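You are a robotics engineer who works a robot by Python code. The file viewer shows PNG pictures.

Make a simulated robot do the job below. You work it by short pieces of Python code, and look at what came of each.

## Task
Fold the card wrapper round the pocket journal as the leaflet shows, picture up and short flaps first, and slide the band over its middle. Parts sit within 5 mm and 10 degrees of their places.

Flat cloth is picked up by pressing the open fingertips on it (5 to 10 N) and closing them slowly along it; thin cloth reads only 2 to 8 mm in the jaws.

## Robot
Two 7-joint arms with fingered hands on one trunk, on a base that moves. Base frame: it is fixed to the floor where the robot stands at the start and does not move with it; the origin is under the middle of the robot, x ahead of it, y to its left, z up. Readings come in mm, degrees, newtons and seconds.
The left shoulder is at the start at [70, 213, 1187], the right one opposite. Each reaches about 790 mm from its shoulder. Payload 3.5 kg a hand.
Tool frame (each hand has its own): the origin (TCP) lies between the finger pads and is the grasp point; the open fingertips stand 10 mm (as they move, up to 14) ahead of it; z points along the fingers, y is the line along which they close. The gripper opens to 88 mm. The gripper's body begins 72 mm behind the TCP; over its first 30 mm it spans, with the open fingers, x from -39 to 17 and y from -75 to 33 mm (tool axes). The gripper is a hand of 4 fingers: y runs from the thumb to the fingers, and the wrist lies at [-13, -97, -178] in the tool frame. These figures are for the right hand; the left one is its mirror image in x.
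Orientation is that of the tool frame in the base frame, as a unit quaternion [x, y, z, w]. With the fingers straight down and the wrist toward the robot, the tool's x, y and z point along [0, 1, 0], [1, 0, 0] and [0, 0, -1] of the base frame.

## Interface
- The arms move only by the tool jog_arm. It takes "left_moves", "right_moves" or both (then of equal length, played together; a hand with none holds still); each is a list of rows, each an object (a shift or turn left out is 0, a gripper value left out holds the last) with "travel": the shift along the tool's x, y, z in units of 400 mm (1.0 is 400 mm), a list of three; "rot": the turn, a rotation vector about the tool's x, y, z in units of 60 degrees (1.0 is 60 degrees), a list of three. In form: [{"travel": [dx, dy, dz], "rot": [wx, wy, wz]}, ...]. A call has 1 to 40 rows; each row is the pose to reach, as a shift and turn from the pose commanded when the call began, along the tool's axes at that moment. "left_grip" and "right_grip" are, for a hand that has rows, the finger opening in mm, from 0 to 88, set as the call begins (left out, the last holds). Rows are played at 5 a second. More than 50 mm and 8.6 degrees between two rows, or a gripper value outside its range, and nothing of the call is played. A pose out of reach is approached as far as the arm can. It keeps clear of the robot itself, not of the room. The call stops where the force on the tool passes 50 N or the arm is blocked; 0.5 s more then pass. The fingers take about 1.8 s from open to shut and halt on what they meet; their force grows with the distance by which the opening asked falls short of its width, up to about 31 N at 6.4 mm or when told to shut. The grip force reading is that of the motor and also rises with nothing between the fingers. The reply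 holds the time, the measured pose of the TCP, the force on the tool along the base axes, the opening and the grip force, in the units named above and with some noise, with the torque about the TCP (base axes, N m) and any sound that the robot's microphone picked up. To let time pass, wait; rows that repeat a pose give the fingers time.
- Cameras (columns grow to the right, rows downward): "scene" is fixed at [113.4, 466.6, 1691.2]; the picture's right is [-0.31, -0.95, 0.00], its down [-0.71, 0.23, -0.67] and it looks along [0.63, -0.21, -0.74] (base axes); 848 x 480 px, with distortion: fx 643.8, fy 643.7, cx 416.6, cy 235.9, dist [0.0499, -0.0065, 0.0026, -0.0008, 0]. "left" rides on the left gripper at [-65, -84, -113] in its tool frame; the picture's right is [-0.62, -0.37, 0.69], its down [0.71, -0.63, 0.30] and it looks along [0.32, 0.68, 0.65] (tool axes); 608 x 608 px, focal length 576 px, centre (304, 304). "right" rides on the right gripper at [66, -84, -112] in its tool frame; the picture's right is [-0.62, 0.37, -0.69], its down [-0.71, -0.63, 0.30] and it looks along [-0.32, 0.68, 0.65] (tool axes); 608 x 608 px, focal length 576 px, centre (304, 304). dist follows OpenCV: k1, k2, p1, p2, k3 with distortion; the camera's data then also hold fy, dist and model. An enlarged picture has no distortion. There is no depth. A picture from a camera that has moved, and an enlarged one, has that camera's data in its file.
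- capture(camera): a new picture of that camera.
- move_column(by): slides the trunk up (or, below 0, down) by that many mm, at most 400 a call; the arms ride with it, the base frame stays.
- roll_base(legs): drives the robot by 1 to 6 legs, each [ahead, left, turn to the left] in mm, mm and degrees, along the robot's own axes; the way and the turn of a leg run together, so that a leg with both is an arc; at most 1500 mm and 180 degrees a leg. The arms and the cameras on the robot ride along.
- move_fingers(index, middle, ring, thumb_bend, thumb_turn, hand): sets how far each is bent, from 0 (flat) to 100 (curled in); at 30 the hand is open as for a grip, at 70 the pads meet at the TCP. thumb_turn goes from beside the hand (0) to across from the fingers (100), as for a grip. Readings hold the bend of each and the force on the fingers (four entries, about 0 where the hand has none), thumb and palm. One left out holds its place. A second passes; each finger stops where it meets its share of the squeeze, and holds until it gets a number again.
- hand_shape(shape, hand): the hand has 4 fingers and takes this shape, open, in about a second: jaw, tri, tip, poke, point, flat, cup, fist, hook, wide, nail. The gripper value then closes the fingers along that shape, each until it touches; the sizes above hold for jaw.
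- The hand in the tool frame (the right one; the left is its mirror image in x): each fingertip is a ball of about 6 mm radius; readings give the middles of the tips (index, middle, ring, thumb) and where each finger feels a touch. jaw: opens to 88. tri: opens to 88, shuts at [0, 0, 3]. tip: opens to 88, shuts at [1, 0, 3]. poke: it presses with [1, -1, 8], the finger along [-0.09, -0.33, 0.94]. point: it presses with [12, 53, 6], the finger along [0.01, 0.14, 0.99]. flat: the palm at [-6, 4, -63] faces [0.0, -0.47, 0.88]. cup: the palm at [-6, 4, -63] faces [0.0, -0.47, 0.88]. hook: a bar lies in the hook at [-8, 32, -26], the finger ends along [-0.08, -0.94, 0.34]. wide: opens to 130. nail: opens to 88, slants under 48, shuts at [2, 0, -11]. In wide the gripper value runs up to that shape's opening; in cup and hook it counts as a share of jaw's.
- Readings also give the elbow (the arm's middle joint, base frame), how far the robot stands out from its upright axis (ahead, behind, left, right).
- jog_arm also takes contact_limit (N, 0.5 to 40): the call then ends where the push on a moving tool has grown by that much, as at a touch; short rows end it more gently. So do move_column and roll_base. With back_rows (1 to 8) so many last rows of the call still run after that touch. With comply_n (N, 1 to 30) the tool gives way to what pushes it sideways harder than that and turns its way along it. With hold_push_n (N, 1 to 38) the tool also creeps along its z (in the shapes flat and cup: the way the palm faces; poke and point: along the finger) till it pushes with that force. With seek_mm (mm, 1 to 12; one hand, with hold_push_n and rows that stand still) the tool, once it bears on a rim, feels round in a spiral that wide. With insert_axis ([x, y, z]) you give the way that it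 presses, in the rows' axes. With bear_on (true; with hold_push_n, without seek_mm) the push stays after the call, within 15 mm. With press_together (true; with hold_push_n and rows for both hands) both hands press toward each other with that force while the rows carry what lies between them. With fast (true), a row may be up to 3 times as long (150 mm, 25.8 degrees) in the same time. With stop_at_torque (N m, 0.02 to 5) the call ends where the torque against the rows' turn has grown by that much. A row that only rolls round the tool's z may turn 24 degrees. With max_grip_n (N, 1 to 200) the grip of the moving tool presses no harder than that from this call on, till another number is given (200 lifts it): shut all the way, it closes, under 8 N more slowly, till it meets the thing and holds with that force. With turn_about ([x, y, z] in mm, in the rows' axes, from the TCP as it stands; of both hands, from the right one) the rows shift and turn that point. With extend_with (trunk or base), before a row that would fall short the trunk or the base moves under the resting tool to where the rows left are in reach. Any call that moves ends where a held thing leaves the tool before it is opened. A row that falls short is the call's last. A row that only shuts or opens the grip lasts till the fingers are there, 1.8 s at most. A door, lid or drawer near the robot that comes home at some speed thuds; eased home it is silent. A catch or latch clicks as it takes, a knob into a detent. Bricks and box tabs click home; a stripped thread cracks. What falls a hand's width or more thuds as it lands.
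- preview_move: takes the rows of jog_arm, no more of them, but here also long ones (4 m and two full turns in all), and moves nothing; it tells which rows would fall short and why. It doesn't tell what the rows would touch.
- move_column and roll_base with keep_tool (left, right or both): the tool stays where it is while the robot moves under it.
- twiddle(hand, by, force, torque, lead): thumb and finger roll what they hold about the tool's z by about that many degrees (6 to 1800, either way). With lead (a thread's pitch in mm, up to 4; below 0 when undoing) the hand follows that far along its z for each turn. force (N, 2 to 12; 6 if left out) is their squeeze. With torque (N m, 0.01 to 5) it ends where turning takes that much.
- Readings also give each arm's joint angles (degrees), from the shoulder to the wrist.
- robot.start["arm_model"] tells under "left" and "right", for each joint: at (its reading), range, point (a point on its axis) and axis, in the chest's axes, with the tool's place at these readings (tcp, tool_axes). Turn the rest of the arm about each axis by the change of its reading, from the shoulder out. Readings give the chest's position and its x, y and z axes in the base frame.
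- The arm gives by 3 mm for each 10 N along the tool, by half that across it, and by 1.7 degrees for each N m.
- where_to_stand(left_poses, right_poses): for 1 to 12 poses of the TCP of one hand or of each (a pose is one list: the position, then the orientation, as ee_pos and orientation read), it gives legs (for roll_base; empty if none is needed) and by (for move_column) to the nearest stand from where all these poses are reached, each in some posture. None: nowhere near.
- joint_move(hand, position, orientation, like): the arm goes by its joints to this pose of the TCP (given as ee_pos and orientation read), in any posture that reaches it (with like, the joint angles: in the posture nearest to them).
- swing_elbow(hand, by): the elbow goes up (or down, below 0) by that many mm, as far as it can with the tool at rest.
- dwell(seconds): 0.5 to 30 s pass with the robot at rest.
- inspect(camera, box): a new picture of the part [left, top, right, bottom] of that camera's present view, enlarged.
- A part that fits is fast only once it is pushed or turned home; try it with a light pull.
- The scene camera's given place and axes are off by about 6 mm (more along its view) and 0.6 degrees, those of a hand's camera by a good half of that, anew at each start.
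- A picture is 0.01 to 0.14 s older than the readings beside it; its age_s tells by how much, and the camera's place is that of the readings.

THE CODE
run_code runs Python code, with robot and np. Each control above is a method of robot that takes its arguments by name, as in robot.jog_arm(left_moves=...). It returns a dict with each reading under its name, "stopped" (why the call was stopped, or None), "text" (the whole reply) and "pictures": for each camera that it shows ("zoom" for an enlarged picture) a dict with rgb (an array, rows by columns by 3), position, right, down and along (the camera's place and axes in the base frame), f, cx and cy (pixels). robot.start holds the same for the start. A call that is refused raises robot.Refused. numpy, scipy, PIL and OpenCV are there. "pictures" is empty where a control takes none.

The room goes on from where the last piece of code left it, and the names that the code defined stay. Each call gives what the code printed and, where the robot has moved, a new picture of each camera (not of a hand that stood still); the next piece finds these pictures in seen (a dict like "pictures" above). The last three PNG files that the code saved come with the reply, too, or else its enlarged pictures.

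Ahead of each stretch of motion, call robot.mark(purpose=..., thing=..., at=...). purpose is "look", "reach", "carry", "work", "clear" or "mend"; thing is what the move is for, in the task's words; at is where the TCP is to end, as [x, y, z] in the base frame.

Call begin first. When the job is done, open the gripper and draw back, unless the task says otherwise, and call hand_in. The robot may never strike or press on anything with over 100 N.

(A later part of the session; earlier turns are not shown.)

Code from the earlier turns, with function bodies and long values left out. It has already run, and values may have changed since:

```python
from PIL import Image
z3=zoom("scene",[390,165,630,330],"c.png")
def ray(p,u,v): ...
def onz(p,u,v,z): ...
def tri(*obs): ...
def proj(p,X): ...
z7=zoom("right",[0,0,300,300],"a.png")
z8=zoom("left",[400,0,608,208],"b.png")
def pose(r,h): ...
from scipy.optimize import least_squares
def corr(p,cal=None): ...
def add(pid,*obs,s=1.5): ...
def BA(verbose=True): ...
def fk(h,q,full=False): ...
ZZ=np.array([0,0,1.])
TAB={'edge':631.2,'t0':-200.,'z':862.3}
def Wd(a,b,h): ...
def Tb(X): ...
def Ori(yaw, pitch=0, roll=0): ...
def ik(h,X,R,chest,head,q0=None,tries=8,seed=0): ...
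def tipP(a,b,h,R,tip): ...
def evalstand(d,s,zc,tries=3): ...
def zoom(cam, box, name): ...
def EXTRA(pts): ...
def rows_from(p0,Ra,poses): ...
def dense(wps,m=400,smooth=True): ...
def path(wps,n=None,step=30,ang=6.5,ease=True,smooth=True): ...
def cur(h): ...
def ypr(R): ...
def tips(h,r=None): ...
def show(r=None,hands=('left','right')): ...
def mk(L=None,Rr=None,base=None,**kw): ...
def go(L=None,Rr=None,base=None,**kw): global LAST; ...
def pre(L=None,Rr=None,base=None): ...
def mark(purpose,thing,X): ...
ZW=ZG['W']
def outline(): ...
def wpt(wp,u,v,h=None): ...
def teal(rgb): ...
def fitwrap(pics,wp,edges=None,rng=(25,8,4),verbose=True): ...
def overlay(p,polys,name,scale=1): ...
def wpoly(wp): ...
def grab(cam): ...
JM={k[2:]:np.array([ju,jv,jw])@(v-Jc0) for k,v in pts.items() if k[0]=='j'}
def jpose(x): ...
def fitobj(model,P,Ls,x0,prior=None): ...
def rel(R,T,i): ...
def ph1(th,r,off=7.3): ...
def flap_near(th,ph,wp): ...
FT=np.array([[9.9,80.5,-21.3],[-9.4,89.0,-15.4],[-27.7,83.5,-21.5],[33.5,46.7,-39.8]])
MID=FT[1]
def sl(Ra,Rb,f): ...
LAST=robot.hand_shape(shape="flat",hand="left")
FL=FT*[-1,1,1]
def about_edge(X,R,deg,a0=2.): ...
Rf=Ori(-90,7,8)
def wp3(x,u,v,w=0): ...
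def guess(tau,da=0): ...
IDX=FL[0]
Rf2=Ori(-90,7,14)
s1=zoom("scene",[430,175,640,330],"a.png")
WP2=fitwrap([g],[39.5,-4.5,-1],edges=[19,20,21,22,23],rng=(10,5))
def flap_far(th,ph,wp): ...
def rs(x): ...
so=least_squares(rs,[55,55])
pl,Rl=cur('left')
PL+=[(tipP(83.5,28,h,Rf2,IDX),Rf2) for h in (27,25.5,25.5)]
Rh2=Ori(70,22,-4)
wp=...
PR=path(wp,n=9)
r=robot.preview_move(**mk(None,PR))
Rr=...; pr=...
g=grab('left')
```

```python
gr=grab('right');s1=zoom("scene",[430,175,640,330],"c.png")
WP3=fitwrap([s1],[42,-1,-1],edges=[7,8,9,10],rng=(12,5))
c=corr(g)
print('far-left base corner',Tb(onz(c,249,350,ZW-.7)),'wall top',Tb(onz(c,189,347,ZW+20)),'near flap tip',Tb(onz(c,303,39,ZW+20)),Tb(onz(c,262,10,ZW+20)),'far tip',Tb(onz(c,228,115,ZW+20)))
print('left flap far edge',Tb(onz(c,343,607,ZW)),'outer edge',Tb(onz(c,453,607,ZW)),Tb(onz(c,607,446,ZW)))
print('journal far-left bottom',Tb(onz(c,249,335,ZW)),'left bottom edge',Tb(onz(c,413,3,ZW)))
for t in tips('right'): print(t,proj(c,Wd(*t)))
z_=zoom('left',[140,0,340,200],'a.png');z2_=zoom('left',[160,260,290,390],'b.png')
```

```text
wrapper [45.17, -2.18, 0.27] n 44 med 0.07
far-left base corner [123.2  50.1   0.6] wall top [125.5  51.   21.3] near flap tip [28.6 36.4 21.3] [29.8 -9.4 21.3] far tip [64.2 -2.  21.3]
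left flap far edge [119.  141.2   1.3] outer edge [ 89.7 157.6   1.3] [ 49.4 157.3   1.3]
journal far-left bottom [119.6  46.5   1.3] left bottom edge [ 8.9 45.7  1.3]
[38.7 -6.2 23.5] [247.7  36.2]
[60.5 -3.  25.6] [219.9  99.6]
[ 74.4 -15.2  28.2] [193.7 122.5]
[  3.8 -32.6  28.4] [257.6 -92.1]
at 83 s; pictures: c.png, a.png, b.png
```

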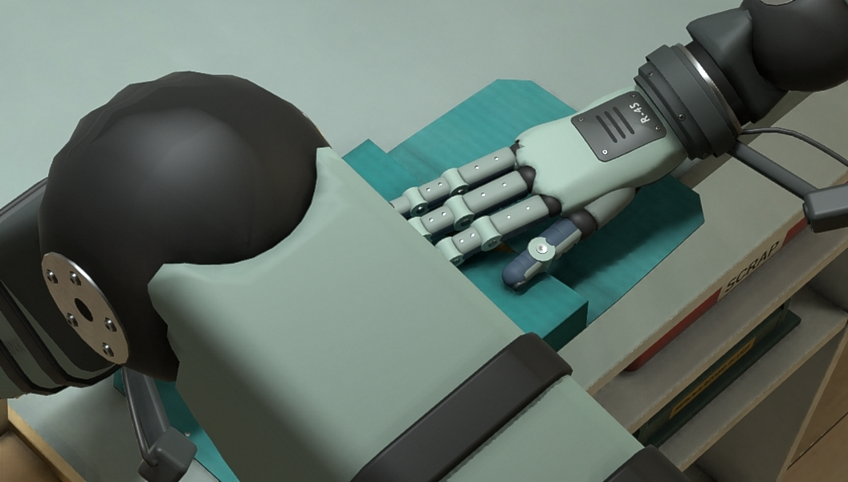

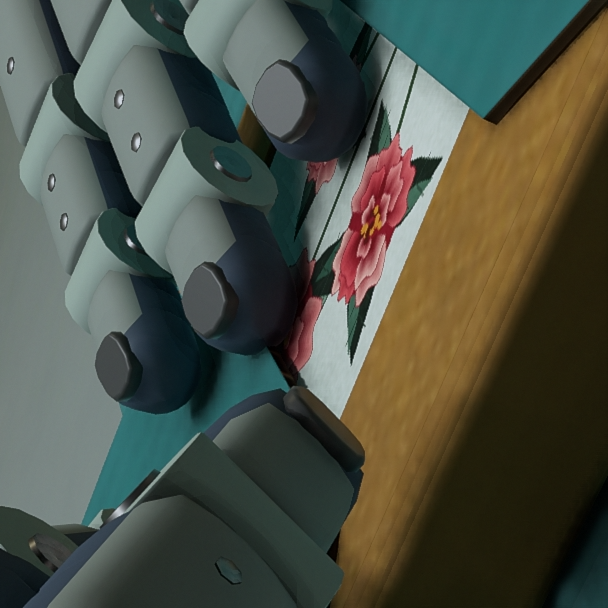

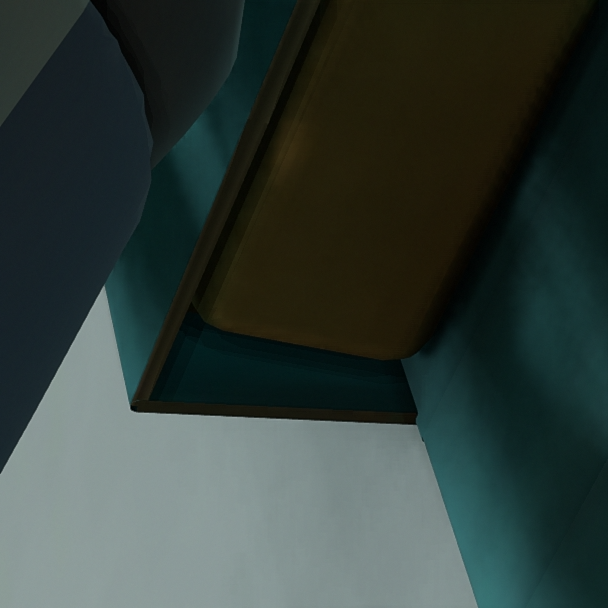

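```python
WP=np.array([45.2,-2.0,0.2])
pl,Rl=cur('left')
Rq=Ori(-14,16,3);print(rel(Rq,FL,0))
wp=[(pl,Rl),(tipP(84,40,48,Rl,IDX),Rl),(tipP(20,90,58,Ori(-58,10,8),IDX),Ori(-58,10,8)),(tipP(-52,106,32,Ori(-24,15,4),IDX),Ori(-24,15,4)),(tipP(-60,107,-14,Rq,IDX),Rq)]
PL=path(wp,step=26)
for X,R_ in PL: print([Tb(X+R_@t).round(0).tolist() for t in FL])
r=robot.preview_move(**mk(PL));print(r['text'][:400])
```

```text
[[0.0, 0.0, 0.0], [14.2, 16.5, -2.3], [11.8, 35.7, 3.0], [-42.3, -14.2, 7.2]]
[[86.0, 29.0, 30.0], [106.0, 19.0, 30.0], [122.0, 26.0, 39.0], [60.0, 65.0, 38.0]]
[[85.0, 33.0, 39.0], [105.0, 24.0, 39.0], [122.0, 30.0, 48.0], [59.0, 69.0, 47.0]]
[[85.0, 42.0, 49.0], [105.0, 33.0, 49.0], [121.0, 40.0, 58.0], [58.0, 78.0, 57.0]]
[[82.0, 53.0, 52.0], [103.0, 46.0, 51.0], [119.0, 54.0, 61.0], [52.0, 86.0, 60.0]]
[[71.0, 64.0, 54.0], [92.0, 60.0, 54.0], [107.0, 69.0, 62.0], [38.0, 94.0, 62.0]]
[[56.0, 74.0, 56.0], [78.0, 71.0, 55.0], [92.0, 83.0, 63.0], [20.0, 100.0, 64.0]]
[[41.0, 82.0, 57.0], [62.0, 81.0, 56.0], [75.0, 94.0, 64.0], [3.0, 105.0, 65.0]]
[[25.0, 88.0, 58.0], [47.0, 90.0, 56.0], [59.0, 104.0, 64.0], [-15.0, 108.0, 67.0]]
[[12.0, 92.0, 58.0], [34.0, 96.0, 57.0], [44.0, 111.0, 64.0], [-29.0, 107.0, 67.0]]
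[[-2.0, 95.0, 57.0], [19.0, 101.0, 56.0], [28.0, 118.0, 63.0], [-45.0, 106.0, 66.0]]
[[-17.0, 98.0, 54.0], [3.0, 106.0, 52.0], [10.0, 123.0, 59.0], [-61.0, 104.0, 62.0]]
[[-31.0, 100.0, 49.0], [-12.0, 110.0, 47.0], [-7.0, 129.0, 53.0], [-75.0, 103.0, 56.0]]
[[-43.0, 103.0, 42.0], [-25.0, 115.0, 40.0], [-22.0, 134.0, 46.0], [-88.0, 101.0, 49.0]]
[[-52.0, 106.0, 32.0], [-35.0, 120.0, 30.0], [-34.0, 139.0, 36.0], [-96.0, 99.0, 40.0]]
[[-57.0, 107.0, 14.0], [-41.0, 122.0, 12.0], [-42.0, 142.0, 18.0], [-100.0, 97.0, 22.0]]
[[-59.0, 107.0, -1.0], [-44.0, 123.0, -4.0], [-46.0, 142.0, 2.0], [-102.0, 94.0, 6.0]]
[[-60.0, 107.0, -11.0], [-45.0, 123.0, -13.0], [-48.0, 143.0, -8.0], [-102.0, 93.0, -4.0]]
[[-60.0, 107.0, -14.0], [-46.0, 123.0, -16.0], [-48.0, 143.0, -11.0], [-102.0, 93.0, -7.0]]
left hand would fall short: row 13, 14, 15, 16, 17, 18 (row 13: joint 4 at its end (1 is at the shoulder); short by 7.0 mm and 2.0 degrees; another posture of the arm reaches the last pose; with extend_with the robot looks for a place from which the rows are in reach)
left fingertips at the last pose, as now bent (base frame): [[561.0, 142.0, 846.0], [567.0, 163.0, 844.0], [557.0, 179.0, 847.0], [
at 83 s; pictures: scene
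```

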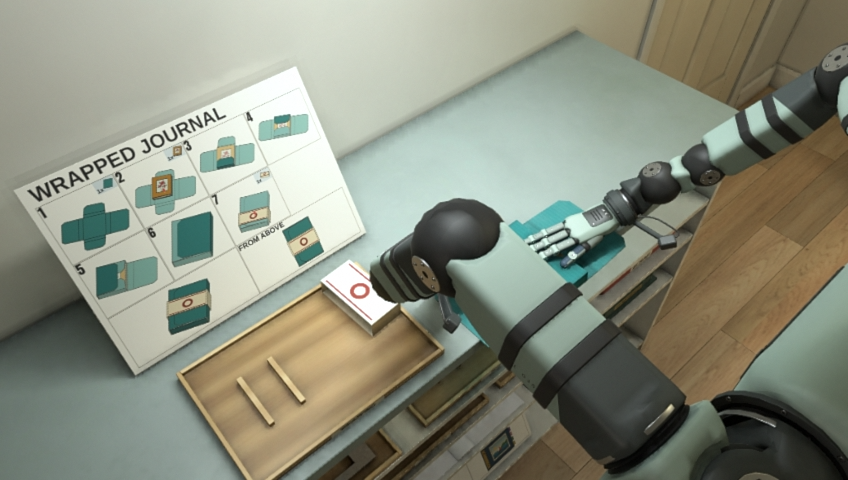

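```python
zt=TAB['z']
print([Tb(e).round(1).tolist() for e in [onz(corr(z3),u,v,zt) for u,v in [(848,107),(455,417),(375,481)]]+[onz(corr(z7),u,v,zt) for u,v in [(3,431),(362,607)]]+[onz(corr(z8),u,v,zt) for u,v in [(607,228),(432,607)]]])
ML=FL[1];Rq=Ori(-68,17,0);print(rel(Rq,FL,1))
wp=[(pl,Rl),(tipP(84,40,47,Rl,IDX),Rl),(tipP(20,80,48,Ori(-75,12,6),ML),Ori(-75,12,6)),(tipP(-58,100,26,Rq,ML),Rq),(tipP(-66,103,-8,Rq,ML),Rq),(tipP(-54,103,-26,Rq,ML),Rq),(tipP(-21,103,-27,Rq,ML),Rq)]
PL=path(wp,step=24)
for X,R_ in PL: print([Tb(X+R_@t).round(0).tolist() for t in FL])
def side_fold(sgn,b1,wall,r1,r2e,phie,aa,Rfun,tip,off=7.):
    out=[]
    for th in (0,15,30,45,60,75,90):
        t=np.radians(th);out.append((aa(th),b1+sgn*(r1*np.cos(t)+off*np.sin(t)),0.75+r1*np.sin(t)-off*np.cos(t),th))
    for ph in np.arange(15,phie+1,15):
        f=np.radians(ph);r2=(r1-wall)+(r2e-(r1-wall))*ph/90
        out.append((aa(90+ph),b1-sgn*1.5*min(1,ph/30)+sgn*(-r2*np.sin(f)+off*np.cos(f)),0.75+wall+r2*np.cos(f)+off*np.sin(f),90+ph))
    return [(tipP(a,b,h,Rfun(k),tip),Rfun(k)) for a,b,h,k in out]
aa=lambda k: np.interp(k,[0,65,150],[-21,-21,14])
Rfun=lambda k: Ori(-68,np.interp(k,[0,90,165],[17,15,8]),0)
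FW=side_fold(1,52,23,52,34,75,aa,Rfun,ML)
PF=path([PL[-1]]+FW,n=22)
print()
for X,R_ in PF: print([Tb(X+R_@t).round(0).tolist() for t in FL])
r=robot.preview_move(**mk(PL+PF[1::2]));print(r['text'][:400])
```

```text
[[1.8, -294.3, 0.0], [1.6, 66.5, 0.0], [1.2, 128.8, 0.0], [1.0, -42.5, 0.0], [1.4, -172.4, 0.0], [1.6, 188.1, 0.0], [0.4, 286.1, 0.0]]
[[-21.6, 1.9, 3.2], [0.0, 0.0, 0.0], [14.3, 13.4, 4.2], [-57.6, 28.0, 11.0]]
[[86.0, 28.0, 29.0], [106.0, 19.0, 29.0], [122.0, 25.0, 39.0], [60.0, 64.0, 37.0]]
[[86.0, 32.0, 37.0], [105.0, 23.0, 37.0], [122.0, 29.0, 47.0], [59.0, 68.0, 45.0]]
[[84.0, 41.0, 47.0], [104.0, 32.0, 47.0], [120.0, 38.0, 57.0], [58.0, 77.0, 55.0]]
[[75.0, 54.0, 49.0], [95.0, 46.0, 49.0], [112.0, 53.0, 58.0], [47.0, 88.0, 57.0]]
[[59.0, 63.0, 50.0], [80.0, 56.0, 49.0], [96.0, 64.0, 58.0], [29.0, 96.0, 58.0]]
[[42.0, 70.0, 50.0], [63.0, 63.0, 49.0], [79.0, 73.0, 57.0], [11.0, 102.0, 58.0]]
[[25.0, 76.0, 50.0], [46.0, 70.0, 49.0], [61.0, 80.0, 56.0], [-7.0, 107.0, 59.0]]
[[7.0, 82.0, 50.0], [28.0, 77.0, 48.0], [44.0, 88.0, 55.0], [-26.0, 111.0, 59.0]]
[[-11.0, 87.0, 50.0], [11.0, 83.0, 48.0], [26.0, 94.0, 54.0], [-44.0, 115.0, 58.0]]
[[-30.0, 90.0, 48.0], [-8.0, 87.0, 46.0], [7.0, 99.0, 52.0], [-64.0, 119.0, 56.0]]
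[[-49.0, 94.0, 44.0], [-27.0, 91.0, 42.0], [-12.0, 103.0, 47.0], [-83.0, 122.0, 52.0]]
[[-67.0, 98.0, 39.0], [-45.0, 95.0, 36.0], [-30.0, 108.0, 41.0], [-102.0, 125.0, 47.0]]
[[-80.0, 102.0, 28.0], [-59.0, 100.0, 25.0], [-45.0, 114.0, 29.0], [-116.0, 128.0, 35.0]]
[[-86.0, 104.0, 7.0], [-65.0, 103.0, 4.0], [-51.0, 116.0, 8.0], [-122.0, 131.0, 15.0]]
[[-85.0, 105.0, -14.0], [-63.0, 103.0, -17.0], [-49.0, 116.0, -13.0], [-121.0, 131.0, -6.0]]
[[-68.0, 105.0, -23.0], [-47.0, 103.0, -26.0], [-32.0, 116.0, -22.0], [-104.0, 131.0, -16.0]]
[[-54.0, 105.0, -24.0], [-32.0, 103.0, -27.0], [-18.0, 116.0, -23.0], [-90.0, 131.0, -16.0]]
[[-45.0, 105.0, -24.0], [-24.0, 103.0, -27.0], [-10.0, 116.0, -23.0], [-81.0, 131.0, -16.0]]
[[-43.0, 105.0, -24.0], [-21.0, 103.0, -27.0], [-7.0, 116.0, -23.0], [-79.0, 131.0, -16.0]]

[[-43.0, 105.0, -23.0], [-21.0, 103.0, -26.0], [-7.0, 116.0, -22.0], [-79.0, 131.0, -15.0]]
[[-43.0, 105.0, -20.0], [-21.0, 103.0, -23.0], [-7.0, 117.0, -19.0], [-79.0, 131.0, -12.0]]
[[-43.0, 105.0, -15.0], [-21.0, 104.0, -18.0], [-7.0, 117.0, -14.0], [-79.0, 132.0, -7.0]]
[[-43.0, 106.0, -8.0], [-21.0, 104.0, -11.0], [-7.0, 117.0, -7.0], [-79.0, 132.0, -0.0]]
[[-43.0, 106.0, 0.0], [-21.0, 104.0, -3.0], [-7.0, 117.0, 1.0], [-79.0, 132.0, 8.0]]
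[[-43.0, 106.0, 9.0], [-21.0, 104.0, 6.0], [-7.0, 117.0, 10.0], [-79.0, 132.0, 17.0]]
[[-43.0, 105.0, 17.0], [-21.0, 103.0, 14.0], [-7.0, 116.0, 18.0], [-79.0, 131.0, 25.0]]
[[-43.0, 102.0, 25.0], [-21.0, 100.0, 22.0], [-7.0, 113.0, 26.0], [-79.0, 128.0, 33.0]]
[[-43.0, 98.0, 33.0], [-21.0, 96.0, 29.0], [-7.0, 109.0, 34.0], [-79.0, 124.0, 41.0]]
[[-43.0, 93.0, 40.0], [-21.0, 91.0, 36.0], [-7.0, 104.0, 41.0], [-79.0, 119.0, 48.0]]
[[-43.0, 86.0, 45.0], [-21.0, 84.0, 42.0], [-7.0, 98.0, 46.0], [-79.0, 112.0, 54.0]]
[[-41.0, 79.0, 50.0], [-19.0, 77.0, 47.0], [-5.0, 91.0, 51.0], [-77.0, 105.0, 59.0]]
[[-38.0, 72.0, 53.0], [-16.0, 70.0, 50.0], [-2.0, 83.0, 54.0], [-73.0, 98.0, 62.0]]
[[-34.0, 64.0, 55.0], [-12.0, 62.0, 52.0], [2.0, 76.0, 56.0], [-70.0, 90.0, 64.0]]
[[-29.0, 57.0, 57.0], [-8.0, 55.0, 54.0], [6.0, 68.0, 58.0], [-65.0, 82.0, 67.0]]
[[-24.0, 49.0, 58.0], [-3.0, 48.0, 54.0], [12.0, 61.0, 59.0], [-60.0, 75.0, 69.0]]
[[-19.0, 41.0, 57.0], [3.0, 40.0, 53.0], [17.0, 53.0, 58.0], [-55.0, 67.0, 69.0]]
[[-13.0, 34.0, 55.0], [8.0, 33.0, 51.0], [23.0, 46.0, 56.0], [-49.0, 59.0, 67.0]]
[[-8.0, 29.0, 52.0], [13.0, 28.0, 47.0], [28.0, 40.0, 52.0], [-44.0, 54.0, 64.0]]
[[-7.0, 25.0, 48.0], [14.0, 23.0, 43.0], [29.0, 36.0, 48.0], [-43.0, 49.0, 61.0]]
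[[-7.0, 22.0, 45.0], [14.0, 21.0, 40.0], [29.0, 34.0, 45.0], [-43.0, 47.0, 58.0]]
[[-7.0, 22.0, 44.0], [14.0, 20.0, 39.0], [29.0, 33.0, 44.0], [-43.0, 46.0, 57.0]]
every row is in reach
left fingertips at the last pose, as now bent (base frame): [[643.0, 85.0, 904.0], [663.0, 92.0, 899.0], [670.0, 110.0, 902.0], [601.0, 92.0, 917.0]]
at 83 s; pictures: scene
```

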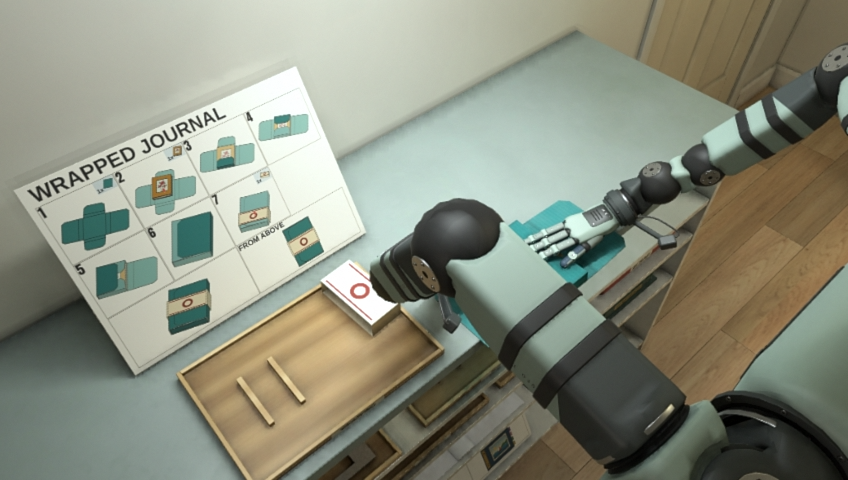

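```python
wp[-1]=(tipP(-24,103,-27,Rq,ML),Rq)
PL=path(wp,step=24)
mark("reach","left long flap",PL[-1][0])
go(PL,None);show(hands=['right'])
gr=grab('right');Image.fromarray(gr['rgb']).save('b.png');s1=zoom("scene",[430,175,640,330],"c.png")
```

```text
t 87.3 stopped: None
left tcp [-64.3 175.9 -67.8] ypr [-68.2  17.1  -0.2] F(a,b,z) [ 0.1 -0.  -0.5] w 0.0 grip 0.0 flat ff [0.0, 0.1, 0.0, 0.0, 0.1, 0.0]
   tips [[-47.0, 106.1, -23.1], [-27.0, 104.3, -26.4], [-12.2, 118.6, -24.4], [-83.0, 131.4, -15.2]] 
   q [98.0, 21.3, 2.0, 113.4, -50.7, 11.1, -101.6] elbow [-93.2 405.1 335.4]
  | right_touch: [[10.5, 79.5, -16.8], [-11.0, 87.7, -13.0], -, [36.0, 47.3, -33.7]]
  | left joints allow a turn about the tool's z of: [110.0, -70.0]
t 87.3 stopped: None
right tcp [ 28.7 -73.9 -24.2] ypr [70.2 21.7 -3.8] F(a,b,z) [-1.2 -0.5  6.5] w 0.0 grip 0.0 flat ff [2.1, 2.7, 0.0, 0.1, 1.7, 0.0]
   tips [[38.9, -6.4, 23.8], [60.9, -3.8, 24.6], [74.7, -15.5, 28.5], [4.1, -32.5, 27.0]] 
   q [98.0, 50.3, 30.2, 100.1, -19.7, -17.4, -109.4] elbow [-167.4 -343.   326.9]
  | right_touch: [[10.5, 79.5, -16.8], [-11.0, 87.7, -13.0], -, [36.0, 47.3, -33.7]]
  | left joints allow a turn about the tool's z of: [110.0, -70.0]
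at 87 s; pictures: scene, left, b.png, c.png
```

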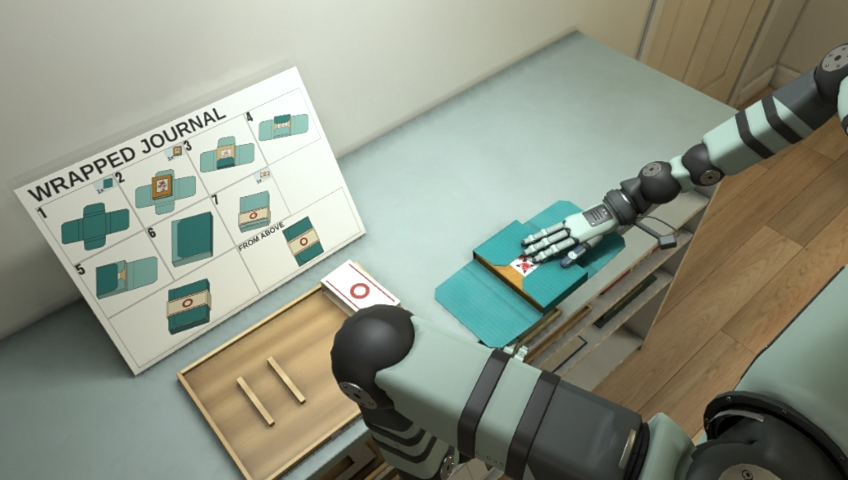

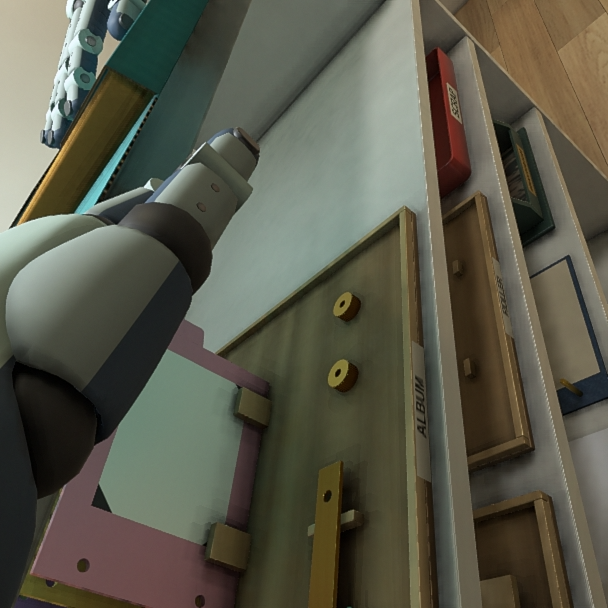

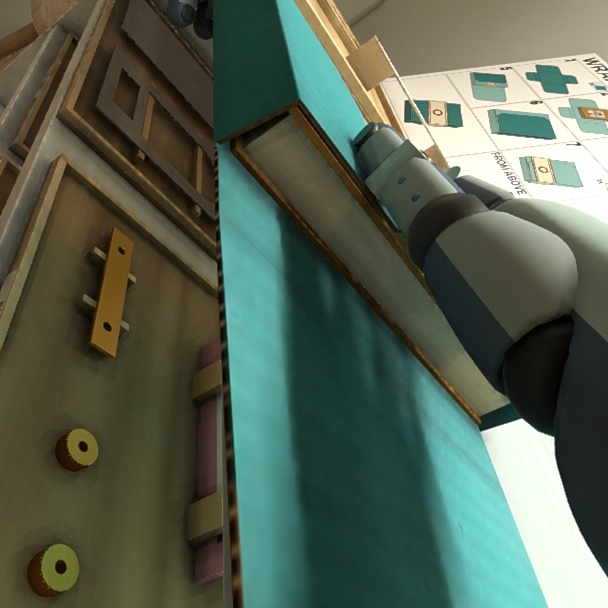

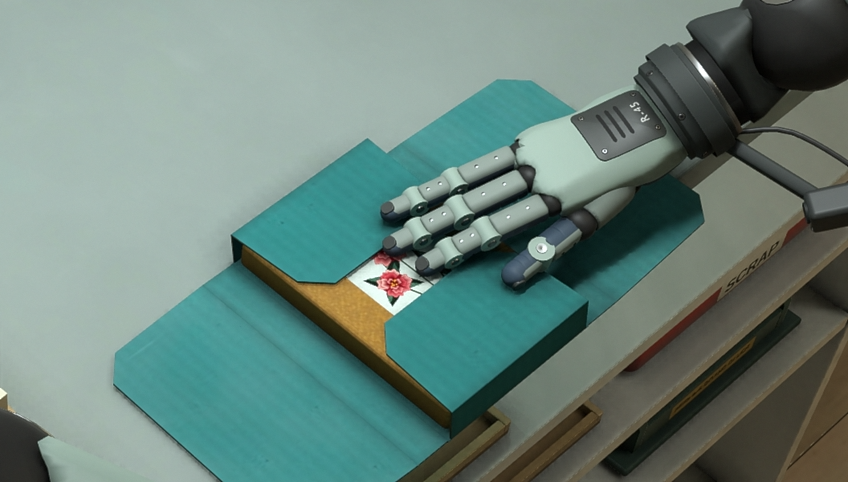

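```python
WP=fitwrap([s1],WP,edges=[7,8,9,10,20,21,22,23],rng=(8,4))
aa=lambda k: np.interp(k,[0,12,30,65,150],[-24,-24,-22,-20,14])
FW=side_fold(1,WP[1]+54,23,52,34,75,aa,Rfun,ML)
PF=path([cur('left')]+FW,n=24)
mark("work","left long flap",PF[-1][0])
go(PF+[PF[-1]]*2,None,contact_limit=8);show(hands=['right'])
gr=grab('right');Image.fromarray(gr['rgb']).save('b.png');s1=zoom("scene",[430,175,640,330],"c.png")
```

```text
wrapper [45.05, -1.52, 0.31] n 88 med 0.24
t 94.9 stopped: None
left tcp [-25.8  95.1  11.6] ypr [-67.7   8.    0. ] F(a,b,z) [-1.  -0.5  1.3] w 0.0 grip 0.1 flat ff [0.1, 0.9, 0.0, 0.0, 0.0, 0.0]
   tips [[-5.6, 19.6, 44.3], [14.2, 18.6, 39.7], [27.2, 36.1, 39.0], [-41.2, 43.0, 58.0]] 
   q [119.7, 2.8, 11.4, 117.6, -30.5, 15.5, -69.9] elbow [-99.4 308.1 447. ]
  | left_touch: [-, [8.0, 89.9, -11.6], -, -]
  | right_touch: [[9.8, 78.8, -15.7], [-10.6, 86.7, -11.5], -, -]
  | left joints allow a turn about the tool's z of: [110.0, -40.0]
t 94.9 stopped: None
right tcp [ 29.5 -73.6 -23. ] ypr [70.3 21.9 -4. ] F(a,b,z) [-0.3 -0.5  7.9] w 0.0 grip 0.0 flat ff [6.0, 1.0, 0.3, 0.0, 0.3, 0.1]
   tips [[39.8, -6.3, 24.1], [61.4, -3.6, 26.2], [75.9, -17.2, 27.5], [6.9, -33.3, 30.2]] 
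   q [98.1, 50.2, 30.3, 100.1, -19.7, -17.5, -109.3] elbow [-168.2 -344.5  326.8]
  | left_touch: [-, [8.0, 89.9, -11.6], -, -]
  | right_touch: [[9.8, 78.8, -15.7], [-10.6, 86.7, -11.5], -, -]
  | left joints allow a turn about the tool's z of: [110.0, -40.0]
at 95 s; pictures: scene, left, b.png, c.png
```

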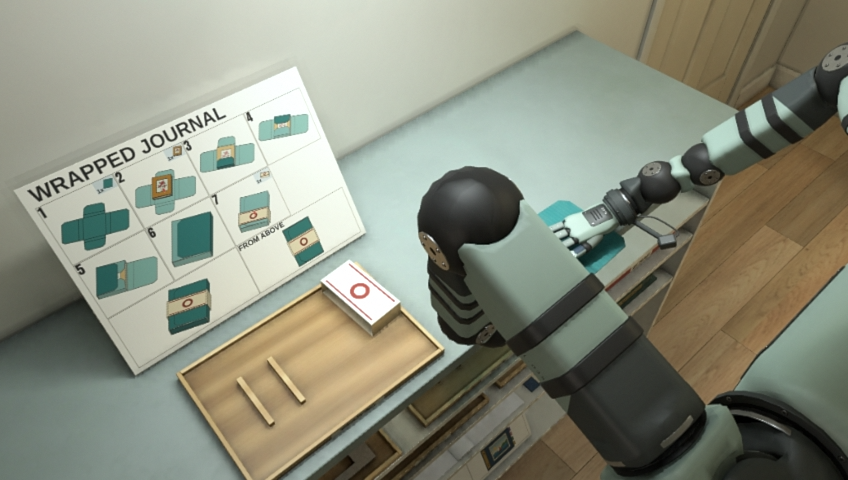

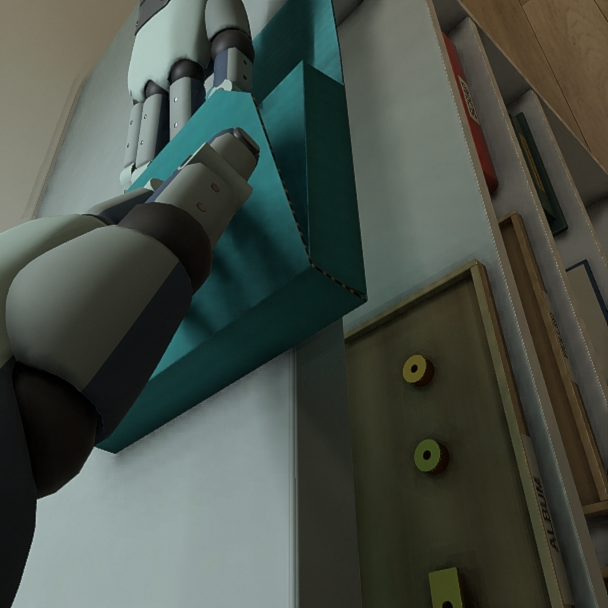

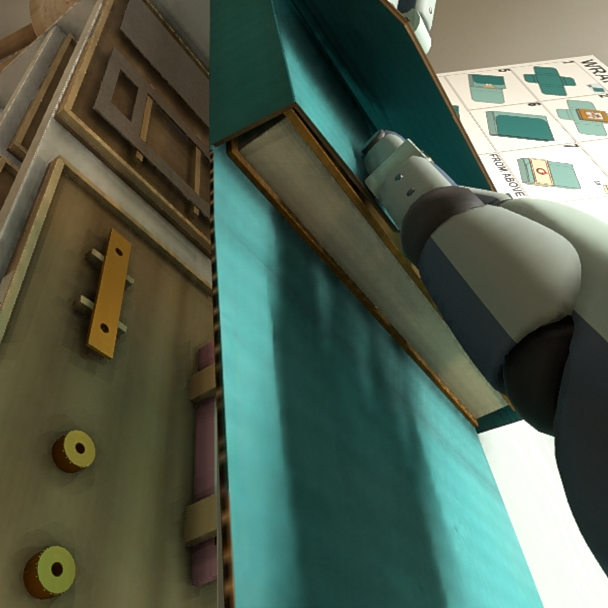

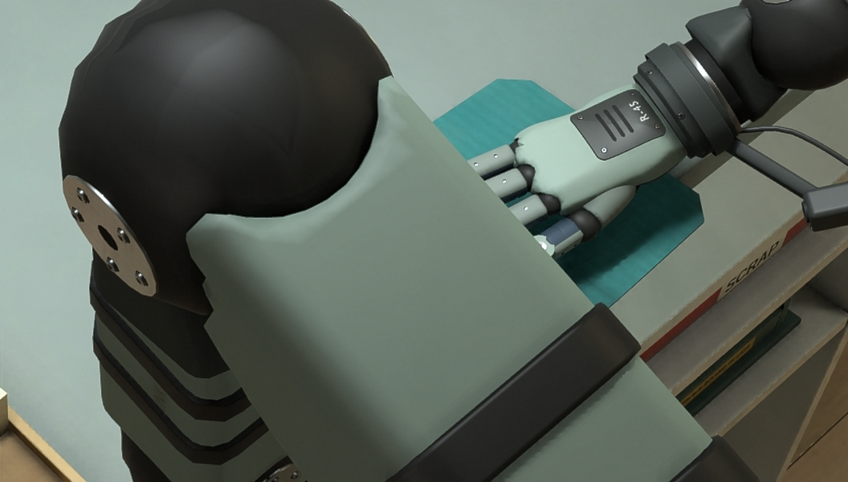

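```python
def cmd(h):
    p,R=cur(h);F=R.T@np.array(LAST[h+'_contact_force']);F=np.where(np.abs(F)<1,0,F)
    return p-R@(F*[.15,.15,.3]),R
pr,Rr=cur('right');pl,Rl=cur('left')
Rs_=Ori(68,17,0)
m0=Tb(pr+Rr@MID);print(m0)
wp=[(pr,Rr),(tipP(60,-8,29,Rr,MID),Rr),(tipP(52,-30,33,Rr,MID),Rr),(tipP(36,-62,41,Ori(70,19,-2),MID),Ori(70,19,-2)),(tipP(-20,-95,42,Rs_,MID),Rs_),(tipP(-59,-106,24,Rs_,MID),Rs_),(tipP(-66,-109,-8,Rs_,MID),Rs_),(tipP(-54,-109,-26,Rs_,MID),Rs_),(tipP(-23,-109,-27,Rs_,MID),Rs_)]
PR=[(pr+ZZ*1.5,Rr)]+path([(pr+ZZ*1.5,Rr)]+wp[1:],step=20)
for X,R_ in PR: print([Tb(X+R_@t).round(0).tolist() for t in FT])
Xl=tipP(16,19,28.5,Rl,ML)
n0=7;dn=path([(pl,Rl),(Xl,Rl)],n=5)
PL=[(pl,Rl)]*n0+dn;PL+=[PL[-1]]*(len(PR)-len(PL))
r=robot.preview_move(**mk(PL,PR,base={'right':cmd('right')}));print(r['text'][:300])
```

```text
[61.2 -3.3 25. ]
[[39.0, -6.0, 27.0], [61.0, -3.0, 27.0], [76.0, -16.0, 31.0], [4.0, -34.0, 30.0]]
[[39.0, -8.0, 29.0], [61.0, -6.0, 28.0], [75.0, -19.0, 33.0], [4.0, -36.0, 32.0]]
[[37.0, -16.0, 31.0], [59.0, -13.0, 30.0], [73.0, -26.0, 35.0], [2.0, -44.0, 34.0]]
[[32.0, -28.0, 33.0], [54.0, -25.0, 32.0], [69.0, -38.0, 37.0], [-3.0, -56.0, 36.0]]
[[26.0, -43.0, 37.0], [48.0, -40.0, 35.0], [63.0, -53.0, 40.0], [-9.0, -71.0, 40.0]]
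[[19.0, -58.0, 42.0], [41.0, -55.0, 40.0], [56.0, -68.0, 45.0], [-16.0, -86.0, 47.0]]
[[8.0, -71.0, 44.0], [30.0, -68.0, 42.0], [44.0, -81.0, 46.0], [-27.0, -98.0, 50.0]]
[[-7.0, -81.0, 45.0], [15.0, -78.0, 42.0], [29.0, -92.0, 47.0], [-42.0, -108.0, 51.0]]
[[-22.0, -89.0, 45.0], [-1.0, -87.0, 43.0], [14.0, -100.0, 47.0], [-58.0, -116.0, 52.0]]
[[-39.0, -96.0, 45.0], [-17.0, -94.0, 42.0], [-3.0, -107.0, 46.0], [-75.0, -122.0, 53.0]]
[[-56.0, -101.0, 42.0], [-35.0, -99.0, 39.0], [-20.0, -113.0, 44.0], [-92.0, -128.0, 50.0]]
[[-73.0, -106.0, 35.0], [-51.0, -104.0, 31.0], [-37.0, -117.0, 36.0], [-109.0, -132.0, 42.0]]
[[-83.0, -109.0, 20.0], [-62.0, -107.0, 17.0], [-48.0, -121.0, 21.0], [-119.0, -135.0, 28.0]]
[[-87.0, -111.0, 2.0], [-66.0, -109.0, -1.0], [-51.0, -122.0, 3.0], [-123.0, -137.0, 9.0]]
[[-83.0, -111.0, -16.0], [-62.0, -109.0, -19.0], [-47.0, -122.0, -15.0], [-119.0, -137.0, -8.0]]
[[-68.0, -111.0, -23.0], [-47.0, -109.0, -27.0], [-32.0, -122.0, -22.0], [-104.0, -137.0, -16.0]]
[[-55.0, -111.0, -24.0], [-33.0, -109.0, -27.0], [-19.0, -122.0, -23.0], [-91.0, -137.0, -16.0]]
[[-47.0, -111.0, -24.0], [-26.0, -109.0, -27.0], [-11.0, -122.0, -23.0], [-83.0, -137.0, -16.0]]
[[-45.0, -111.0, -24.0], [-23.0, -109.0, -27.0], [-9.0, -122.0, -23.0], [-81.0, -137.0, -16.0]]
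every row is in reach
left fingertips at the last pose, as now bent (base frame): [[646.0, 84.0, 892.0], [665.0, 92.0, 888.0], [671.0, 112.0, 888.0], [604.0, 92.0, 906.0]]
right fingertips at the last pose, as now bent (base frame): [[662.0, -52.0, 832.0], [681.0, -42.0, 832.0], [700.0, -50.0, 834.0
at 95 s; pictures: scene
```

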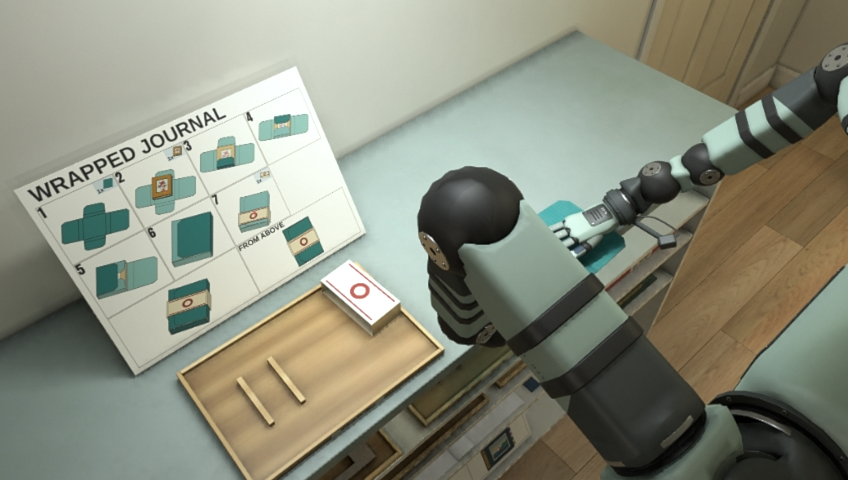

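```python
mark("reach","right long flap",PR[-1][0])
go(PL,PR,base={'right':cmd('right')})
pl,Rl=cur('left')
mark("work","left long flap",pl)
go([(pl,Rl)]*4,None,hold_push_n=5,bear_on=True)
s1=zoom("scene",[430,175,640,330],"c.png")
```

```text
t 99.2 stopped: None
left tcp [-28.1  96.3   1.1] ypr [-67.7   8.    0. ] F(a,b,z) [ 0.3 -0.   1.4] w 0.0 grip 0.1 flat ff [0.1, 0.8, 0.1, 0.0, 0.1, 0.1]
   tips [[-7.9, 20.8, 33.8], [12.9, 21.0, 30.9], [26.5, 34.6, 30.1], [-43.5, 44.2, 47.5]] 
   q [117.6, 2.8, 11.1, 116.6, -30.9, 16.2, -71.0] elbow [-93.1 307.9 434.5]
right tcp [ -64.7 -182.   -67.1] ypr [67.7 16.   0.1] F(a,b,z) [ 0.8  0.3 -0.1] w 0.0 grip 0.1 flat ff [0.0, 0.0, 0.0, 0.0, 0.0, 0.0]
   tips [[-47.0, -111.4, -26.2], [-24.7, -110.6, -26.7], [-10.7, -124.8, -25.9], [-82.5, -135.8, -14.6]] 
   q [104.0, 67.6, 16.6, 104.5, -13.4, -24.8, -121.8] elbow [-249.3 -396.   330.4]
  | left_touch: [-, [9.2, 89.4, -12.4], -, -]
  | left joints allow a turn about the tool's z of: [110.0, -40.0]
  | right joints allow a turn about the tool's z of: [90.0, -120.0]
t 100.5 stopped: None
left tcp [-26.5  98.   -1.6] ypr [-67.7   8.1  -0. ] F(a,b,z) [0.7 0.4 2.2] w 0.0 grip 0.2 flat ff [0.0, 1.7, 0.1, 0.1, 0.0, 0.0]
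   tips [[-6.3, 22.6, 31.3], [14.6, 20.5, 28.0], [28.0, 35.9, 30.8], [-41.9, 46.0, 44.9]] 
   q [117.0, 3.0, 10.9, 116.4, -31.2, 16.3, -71.5] elbow [-93.4 310.3 433.9]
  | left_touch: [-, [9.0, 90.5, -12.5], -, -]
  | left joints allow a turn about the tool's z of: [110.0, -40.0]
at 100 s; pictures: scene, right, left, c.png
```

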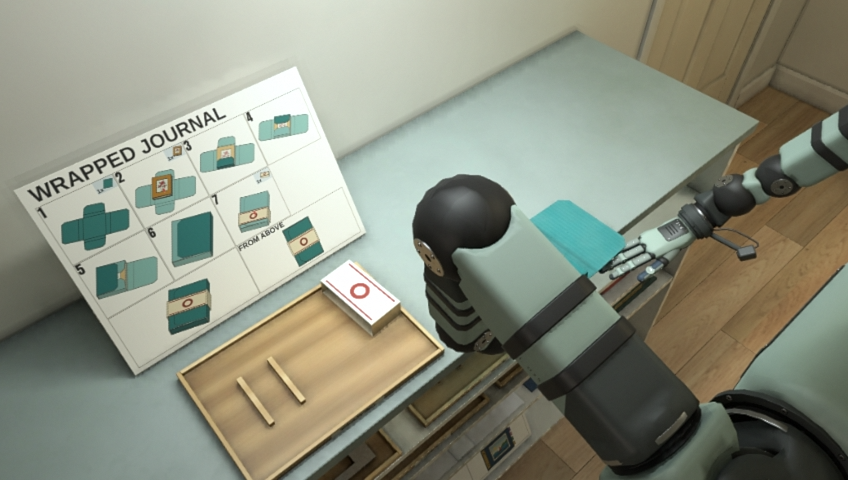

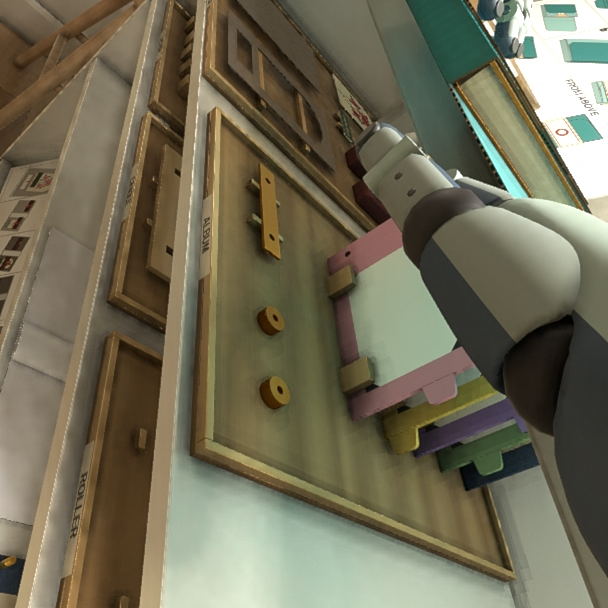

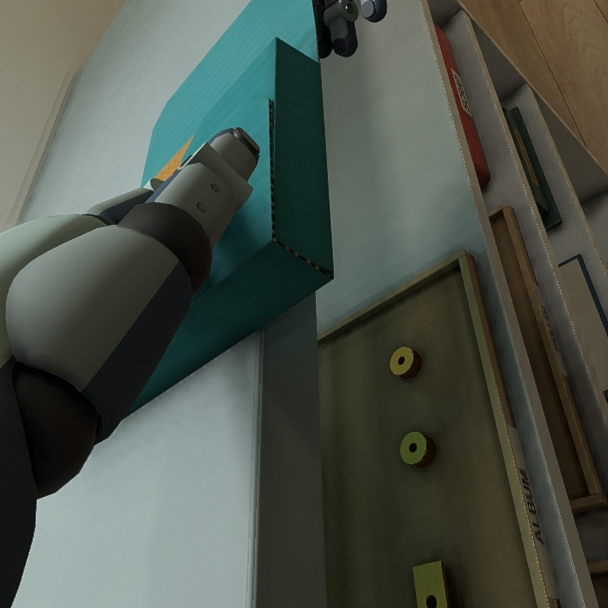

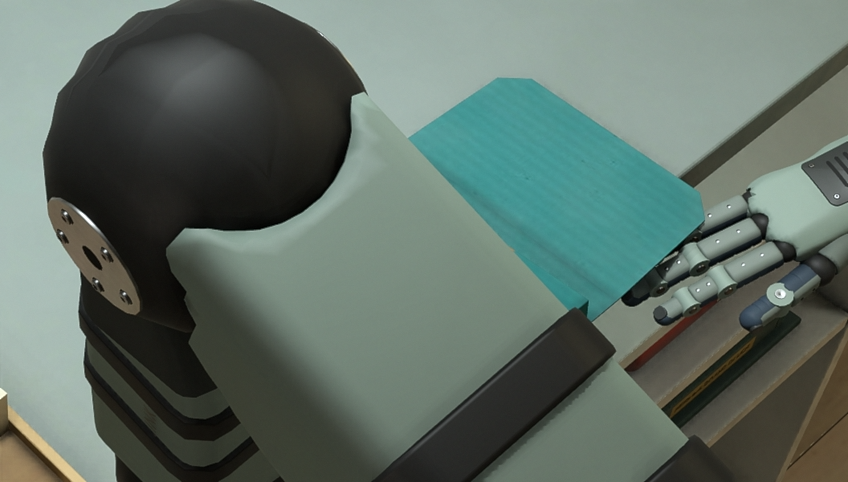

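```python
show(hands=['left'])
WP=fitwrap([s1],WP,edges=[7,8,9,10,11],rng=(8,4))
aa=lambda k: np.interp(k,[0,12,30,65,105,120,135,150,165],[-23,-23,-21.5,-20,2,18,45,85,127])
Rfun=lambda k: Ori(np.interp(k,[0,90,165],[68,68,88]),np.interp(k,[0,90,165],[17,15,12]),np.interp(k,[0,120,165],[0,0,-7]))
FW=side_fold(-1,WP[1]-54,26,55,50,75,aa,Rfun,MID)
X_,R_=FW[-1];FW[-1]=(X_-ZZ*2,R_)
PF=path([cur('right')]+FW,n=30)
for X,R_ in PF: print([Tb(X+R_@t).round(0).tolist() for t in FT])
r=robot.preview_move(**mk(None,PF));print(r['text'][:300])
```

```text
t 100.5 stopped: None
left tcp [-26.5  98.   -1.6] ypr [-67.7   8.1  -0. ] F(a,b,z) [0.7 0.4 2.2] w 0.0 grip 0.2 flat ff [0.0, 1.7, 0.1, 0.1, 0.0, 0.0]
   tips [[-6.3, 22.6, 31.3], [14.6, 20.5, 28.0], [28.0, 35.9, 30.8], [-41.9, 46.0, 44.9]] 
   q [117.0, 3.0, 10.9, 116.4, -31.2, 16.3, -71.5] elbow [-93.4 310.3 433.9]
  | left_touch: [-, [9.0, 90.5, -12.5], -, -]
  | left joints allow a turn about the tool's z of: [110.0, -40.0]
wrapper [44.61, -3.76, 0.52] n 82 med 0.49
[[-47.0, -112.0, -23.0], [-25.0, -111.0, -27.0], [-11.0, -124.0, -22.0], [-83.0, -138.0, -15.0]]
[[-46.0, -113.0, -20.0], [-25.0, -111.0, -23.0], [-10.0, -124.0, -19.0], [-82.0, -139.0, -12.0]]
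[[-45.0, -114.0, -15.0], [-24.0, -112.0, -18.0], [-9.0, -125.0, -14.0], [-81.0, -139.0, -7.0]]
[[-45.0, -114.0, -8.0], [-23.0, -112.0, -11.0], [-9.0, -126.0, -7.0], [-81.0, -140.0, 0.0]]
[[-44.0, -115.0, 1.0], [-23.0, -113.0, -2.0], [-9.0, -126.0, 3.0], [-81.0, -141.0, 9.0]]
[[-44.0, -115.0, 12.0], [-23.0, -113.0, 9.0], [-8.0, -126.0, 13.0], [-80.0, -141.0, 20.0]]
[[-43.0, -112.0, 23.0], [-22.0, -110.0, 20.0], [-7.0, -123.0, 24.0], [-79.0, -138.0, 32.0]]
[[-43.0, -106.0, 34.0], [-21.0, -105.0, 31.0], [-7.0, -118.0, 35.0], [-79.0, -132.0, 42.0]]
[[-42.0, -99.0, 43.0], [-21.0, -97.0, 40.0], [-6.0, -110.0, 44.0], [-78.0, -125.0, 52.0]]
[[-41.0, -90.0, 51.0], [-19.0, -88.0, 47.0], [-5.0, -101.0, 52.0], [-77.0, -116.0, 59.0]]
[[-36.0, -80.0, 56.0], [-14.0, -78.0, 52.0], [0.0, -92.0, 57.0], [-72.0, -106.0, 65.0]]
[[-30.0, -70.0, 58.0], [-9.0, -68.0, 55.0], [5.0, -81.0, 59.0], [-66.0, -96.0, 67.0]]
[[-25.0, -63.0, 61.0], [-3.0, -60.0, 58.0], [11.0, -73.0, 62.0], [-60.0, -90.0, 71.0]]
[[-19.0, -58.0, 64.0], [3.0, -55.0, 60.0], [18.0, -67.0, 65.0], [-53.0, -86.0, 73.0]]
[[-10.0, -53.0, 65.0], [11.0, -49.0, 61.0], [27.0, -60.0, 66.0], [-43.0, -82.0, 75.0]]
[[-2.0, -48.0, 65.0], [20.0, -44.0, 61.0], [36.0, -55.0, 66.0], [-33.0, -79.0, 75.0]]
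[[8.0, -45.0, 64.0], [29.0, -39.0, 61.0], [45.0, -50.0, 66.0], [-23.0, -76.0, 74.0]]
[[17.0, -42.0, 63.0], [38.0, -36.0, 60.0], [55.0, -46.0, 65.0], [-13.0, -73.0, 73.0]]
[[27.0, -39.0, 62.0], [48.0, -33.0, 59.0], [64.0, -42.0, 65.0], [-3.0, -71.0, 72.0]]
[[37.0, -36.0, 61.0], [57.0, -30.0, 58.0], [74.0, -39.0, 64.0], [7.0, -69.0, 70.0]]
[[47.0, -34.0, 60.0], [67.0, -27.0, 57.0], [84.0, -36.0, 63.0], [18.0, -67.0, 69.0]]
[[57.0, -32.0, 58.0], [77.0, -24.0, 56.0], [94.0, -33.0, 62.0], [28.0, -66.0, 67.0]]
[[67.0, -30.0, 56.0], [87.0, -22.0, 54.0], [104.0, -30.0, 60.0], [39.0, -64.0, 65.0]]
[[77.0, -27.0, 54.0], [97.0, -20.0, 52.0], [115.0, -28.0, 58.0], [50.0, -62.0, 62.0]]
[[86.0, -26.0, 52.0], [106.0, -18.0, 50.0], [124.0, -25.0, 56.0], [59.0, -61.0, 60.0]]
[[94.0, -24.0, 49.0], [114.0, -16.0, 48.0], [131.0, -24.0, 54.0], [67.0, -60.0, 58.0]]
[[100.0, -23.0, 48.0], [120.0, -15.0, 46.0], [137.0, -22.0, 53.0], [73.0, -59.0, 56.0]]
[[104.0, -23.0, 46.0], [124.0, -14.0, 45.0], [141.0, -21.0, 52.0], [78.0, -58.0, 54.0]]
[[106.0, -22.0, 45.0], [126.0, -13.0, 44.0], [144.0, -21.0, 51.0], [80.0, -58.0, 54.0]]
[[107.0, -22.0, 45.0], [127.0, -13.0, 44.0], [144.0, -20.0, 51.0], [81.0, -58.0, 53.0]]
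every row is in reach
right fingertips at the last pose, as now bent (base frame): [[767.0, 93.0, 903.0], [782.0, 108.0, 903.0], [802.0, 107.0, 907.0], [757.0, 49.0, 912.0]]
at 100 s; pictures: scene
```

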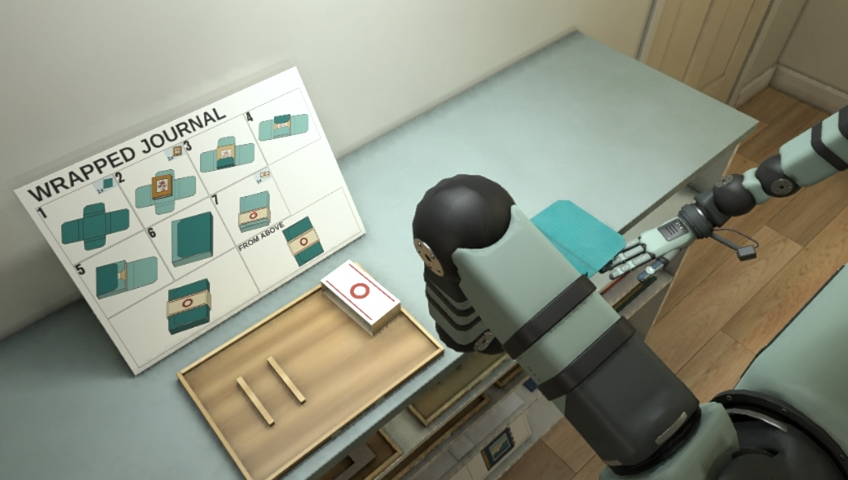

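```python
g=dict(seen['left'],cam='left');print('near-left corner',Tb(onz(corr(g),333,277,TAB['z'])),Tb(onz(corr(g),130,414,TAB['z'])))
mark("work","right long flap",PF[-1][0])
go(None,PF);show(hands=['left'])
g=grab('left');Image.fromarray(g['rgb']).save('b.png');s1=zoom("scene",[430,175,640,330],"c.png")
```

```text
near-left corner [-31.3  54.7   0. ] [87.9 55.5  0. ]
t 107.0 stopped: None
right tcp [119.9 -95.6   8.8] ypr [88.1 12.1 -6.6] F(a,b,z) [-0.9 -0.8  0.3] w 0.0 grip 0.0 flat ff [0.7, 0.0, 0.1, 0.1, 0.0, 0.0]
   tips [[108.2, -19.5, 45.7], [128.4, -12.4, 44.8], [146.2, -20.4, 48.0], [81.6, -54.9, 54.5]] 
   q [100.2, 35.4, 33.4, 71.0, -11.5, -45.4, -107.3] elbow [-122.7 -283.9  342. ]
  | left_touch: [-, [8.8, 88.0, -12.1], -, -]
  | right_touch: [[10.4, 82.7, -17.2], -, -, -]
  | right joints allow a turn about the tool's z of: [210.0, -140.0]
t 107.0 stopped: None
left tcp [-26.1  97.   -2.9] ypr [-67.6   8.9   0.1] F(a,b,z) [ 0.9 -1.6  4.6] w 80.4 grip 0.1 flat ff [0.0, 5.2, 0.0, 0.1, 0.0, 0.1]
   tips [[-7.4, 22.9, 30.1], [14.4, 21.0, 27.3], [29.7, 35.4, 29.9], [-41.8, 45.5, 44.1]] 
   q [116.8, 3.4, 10.8, 116.8, -32.1, 16.9, -72.5] elbow [-93.  312.4 429.5]
  | left_touch: [-, [8.8, 88.0, -12.1], -, -]
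  | right_touch: [[10.4, 82.7, -17.2], -, -, -]
  | right joints allow a turn about the tool's z of: [210.0, -140.0]
at 107 s; pictures: scene, right, left, b.png, c.png
```

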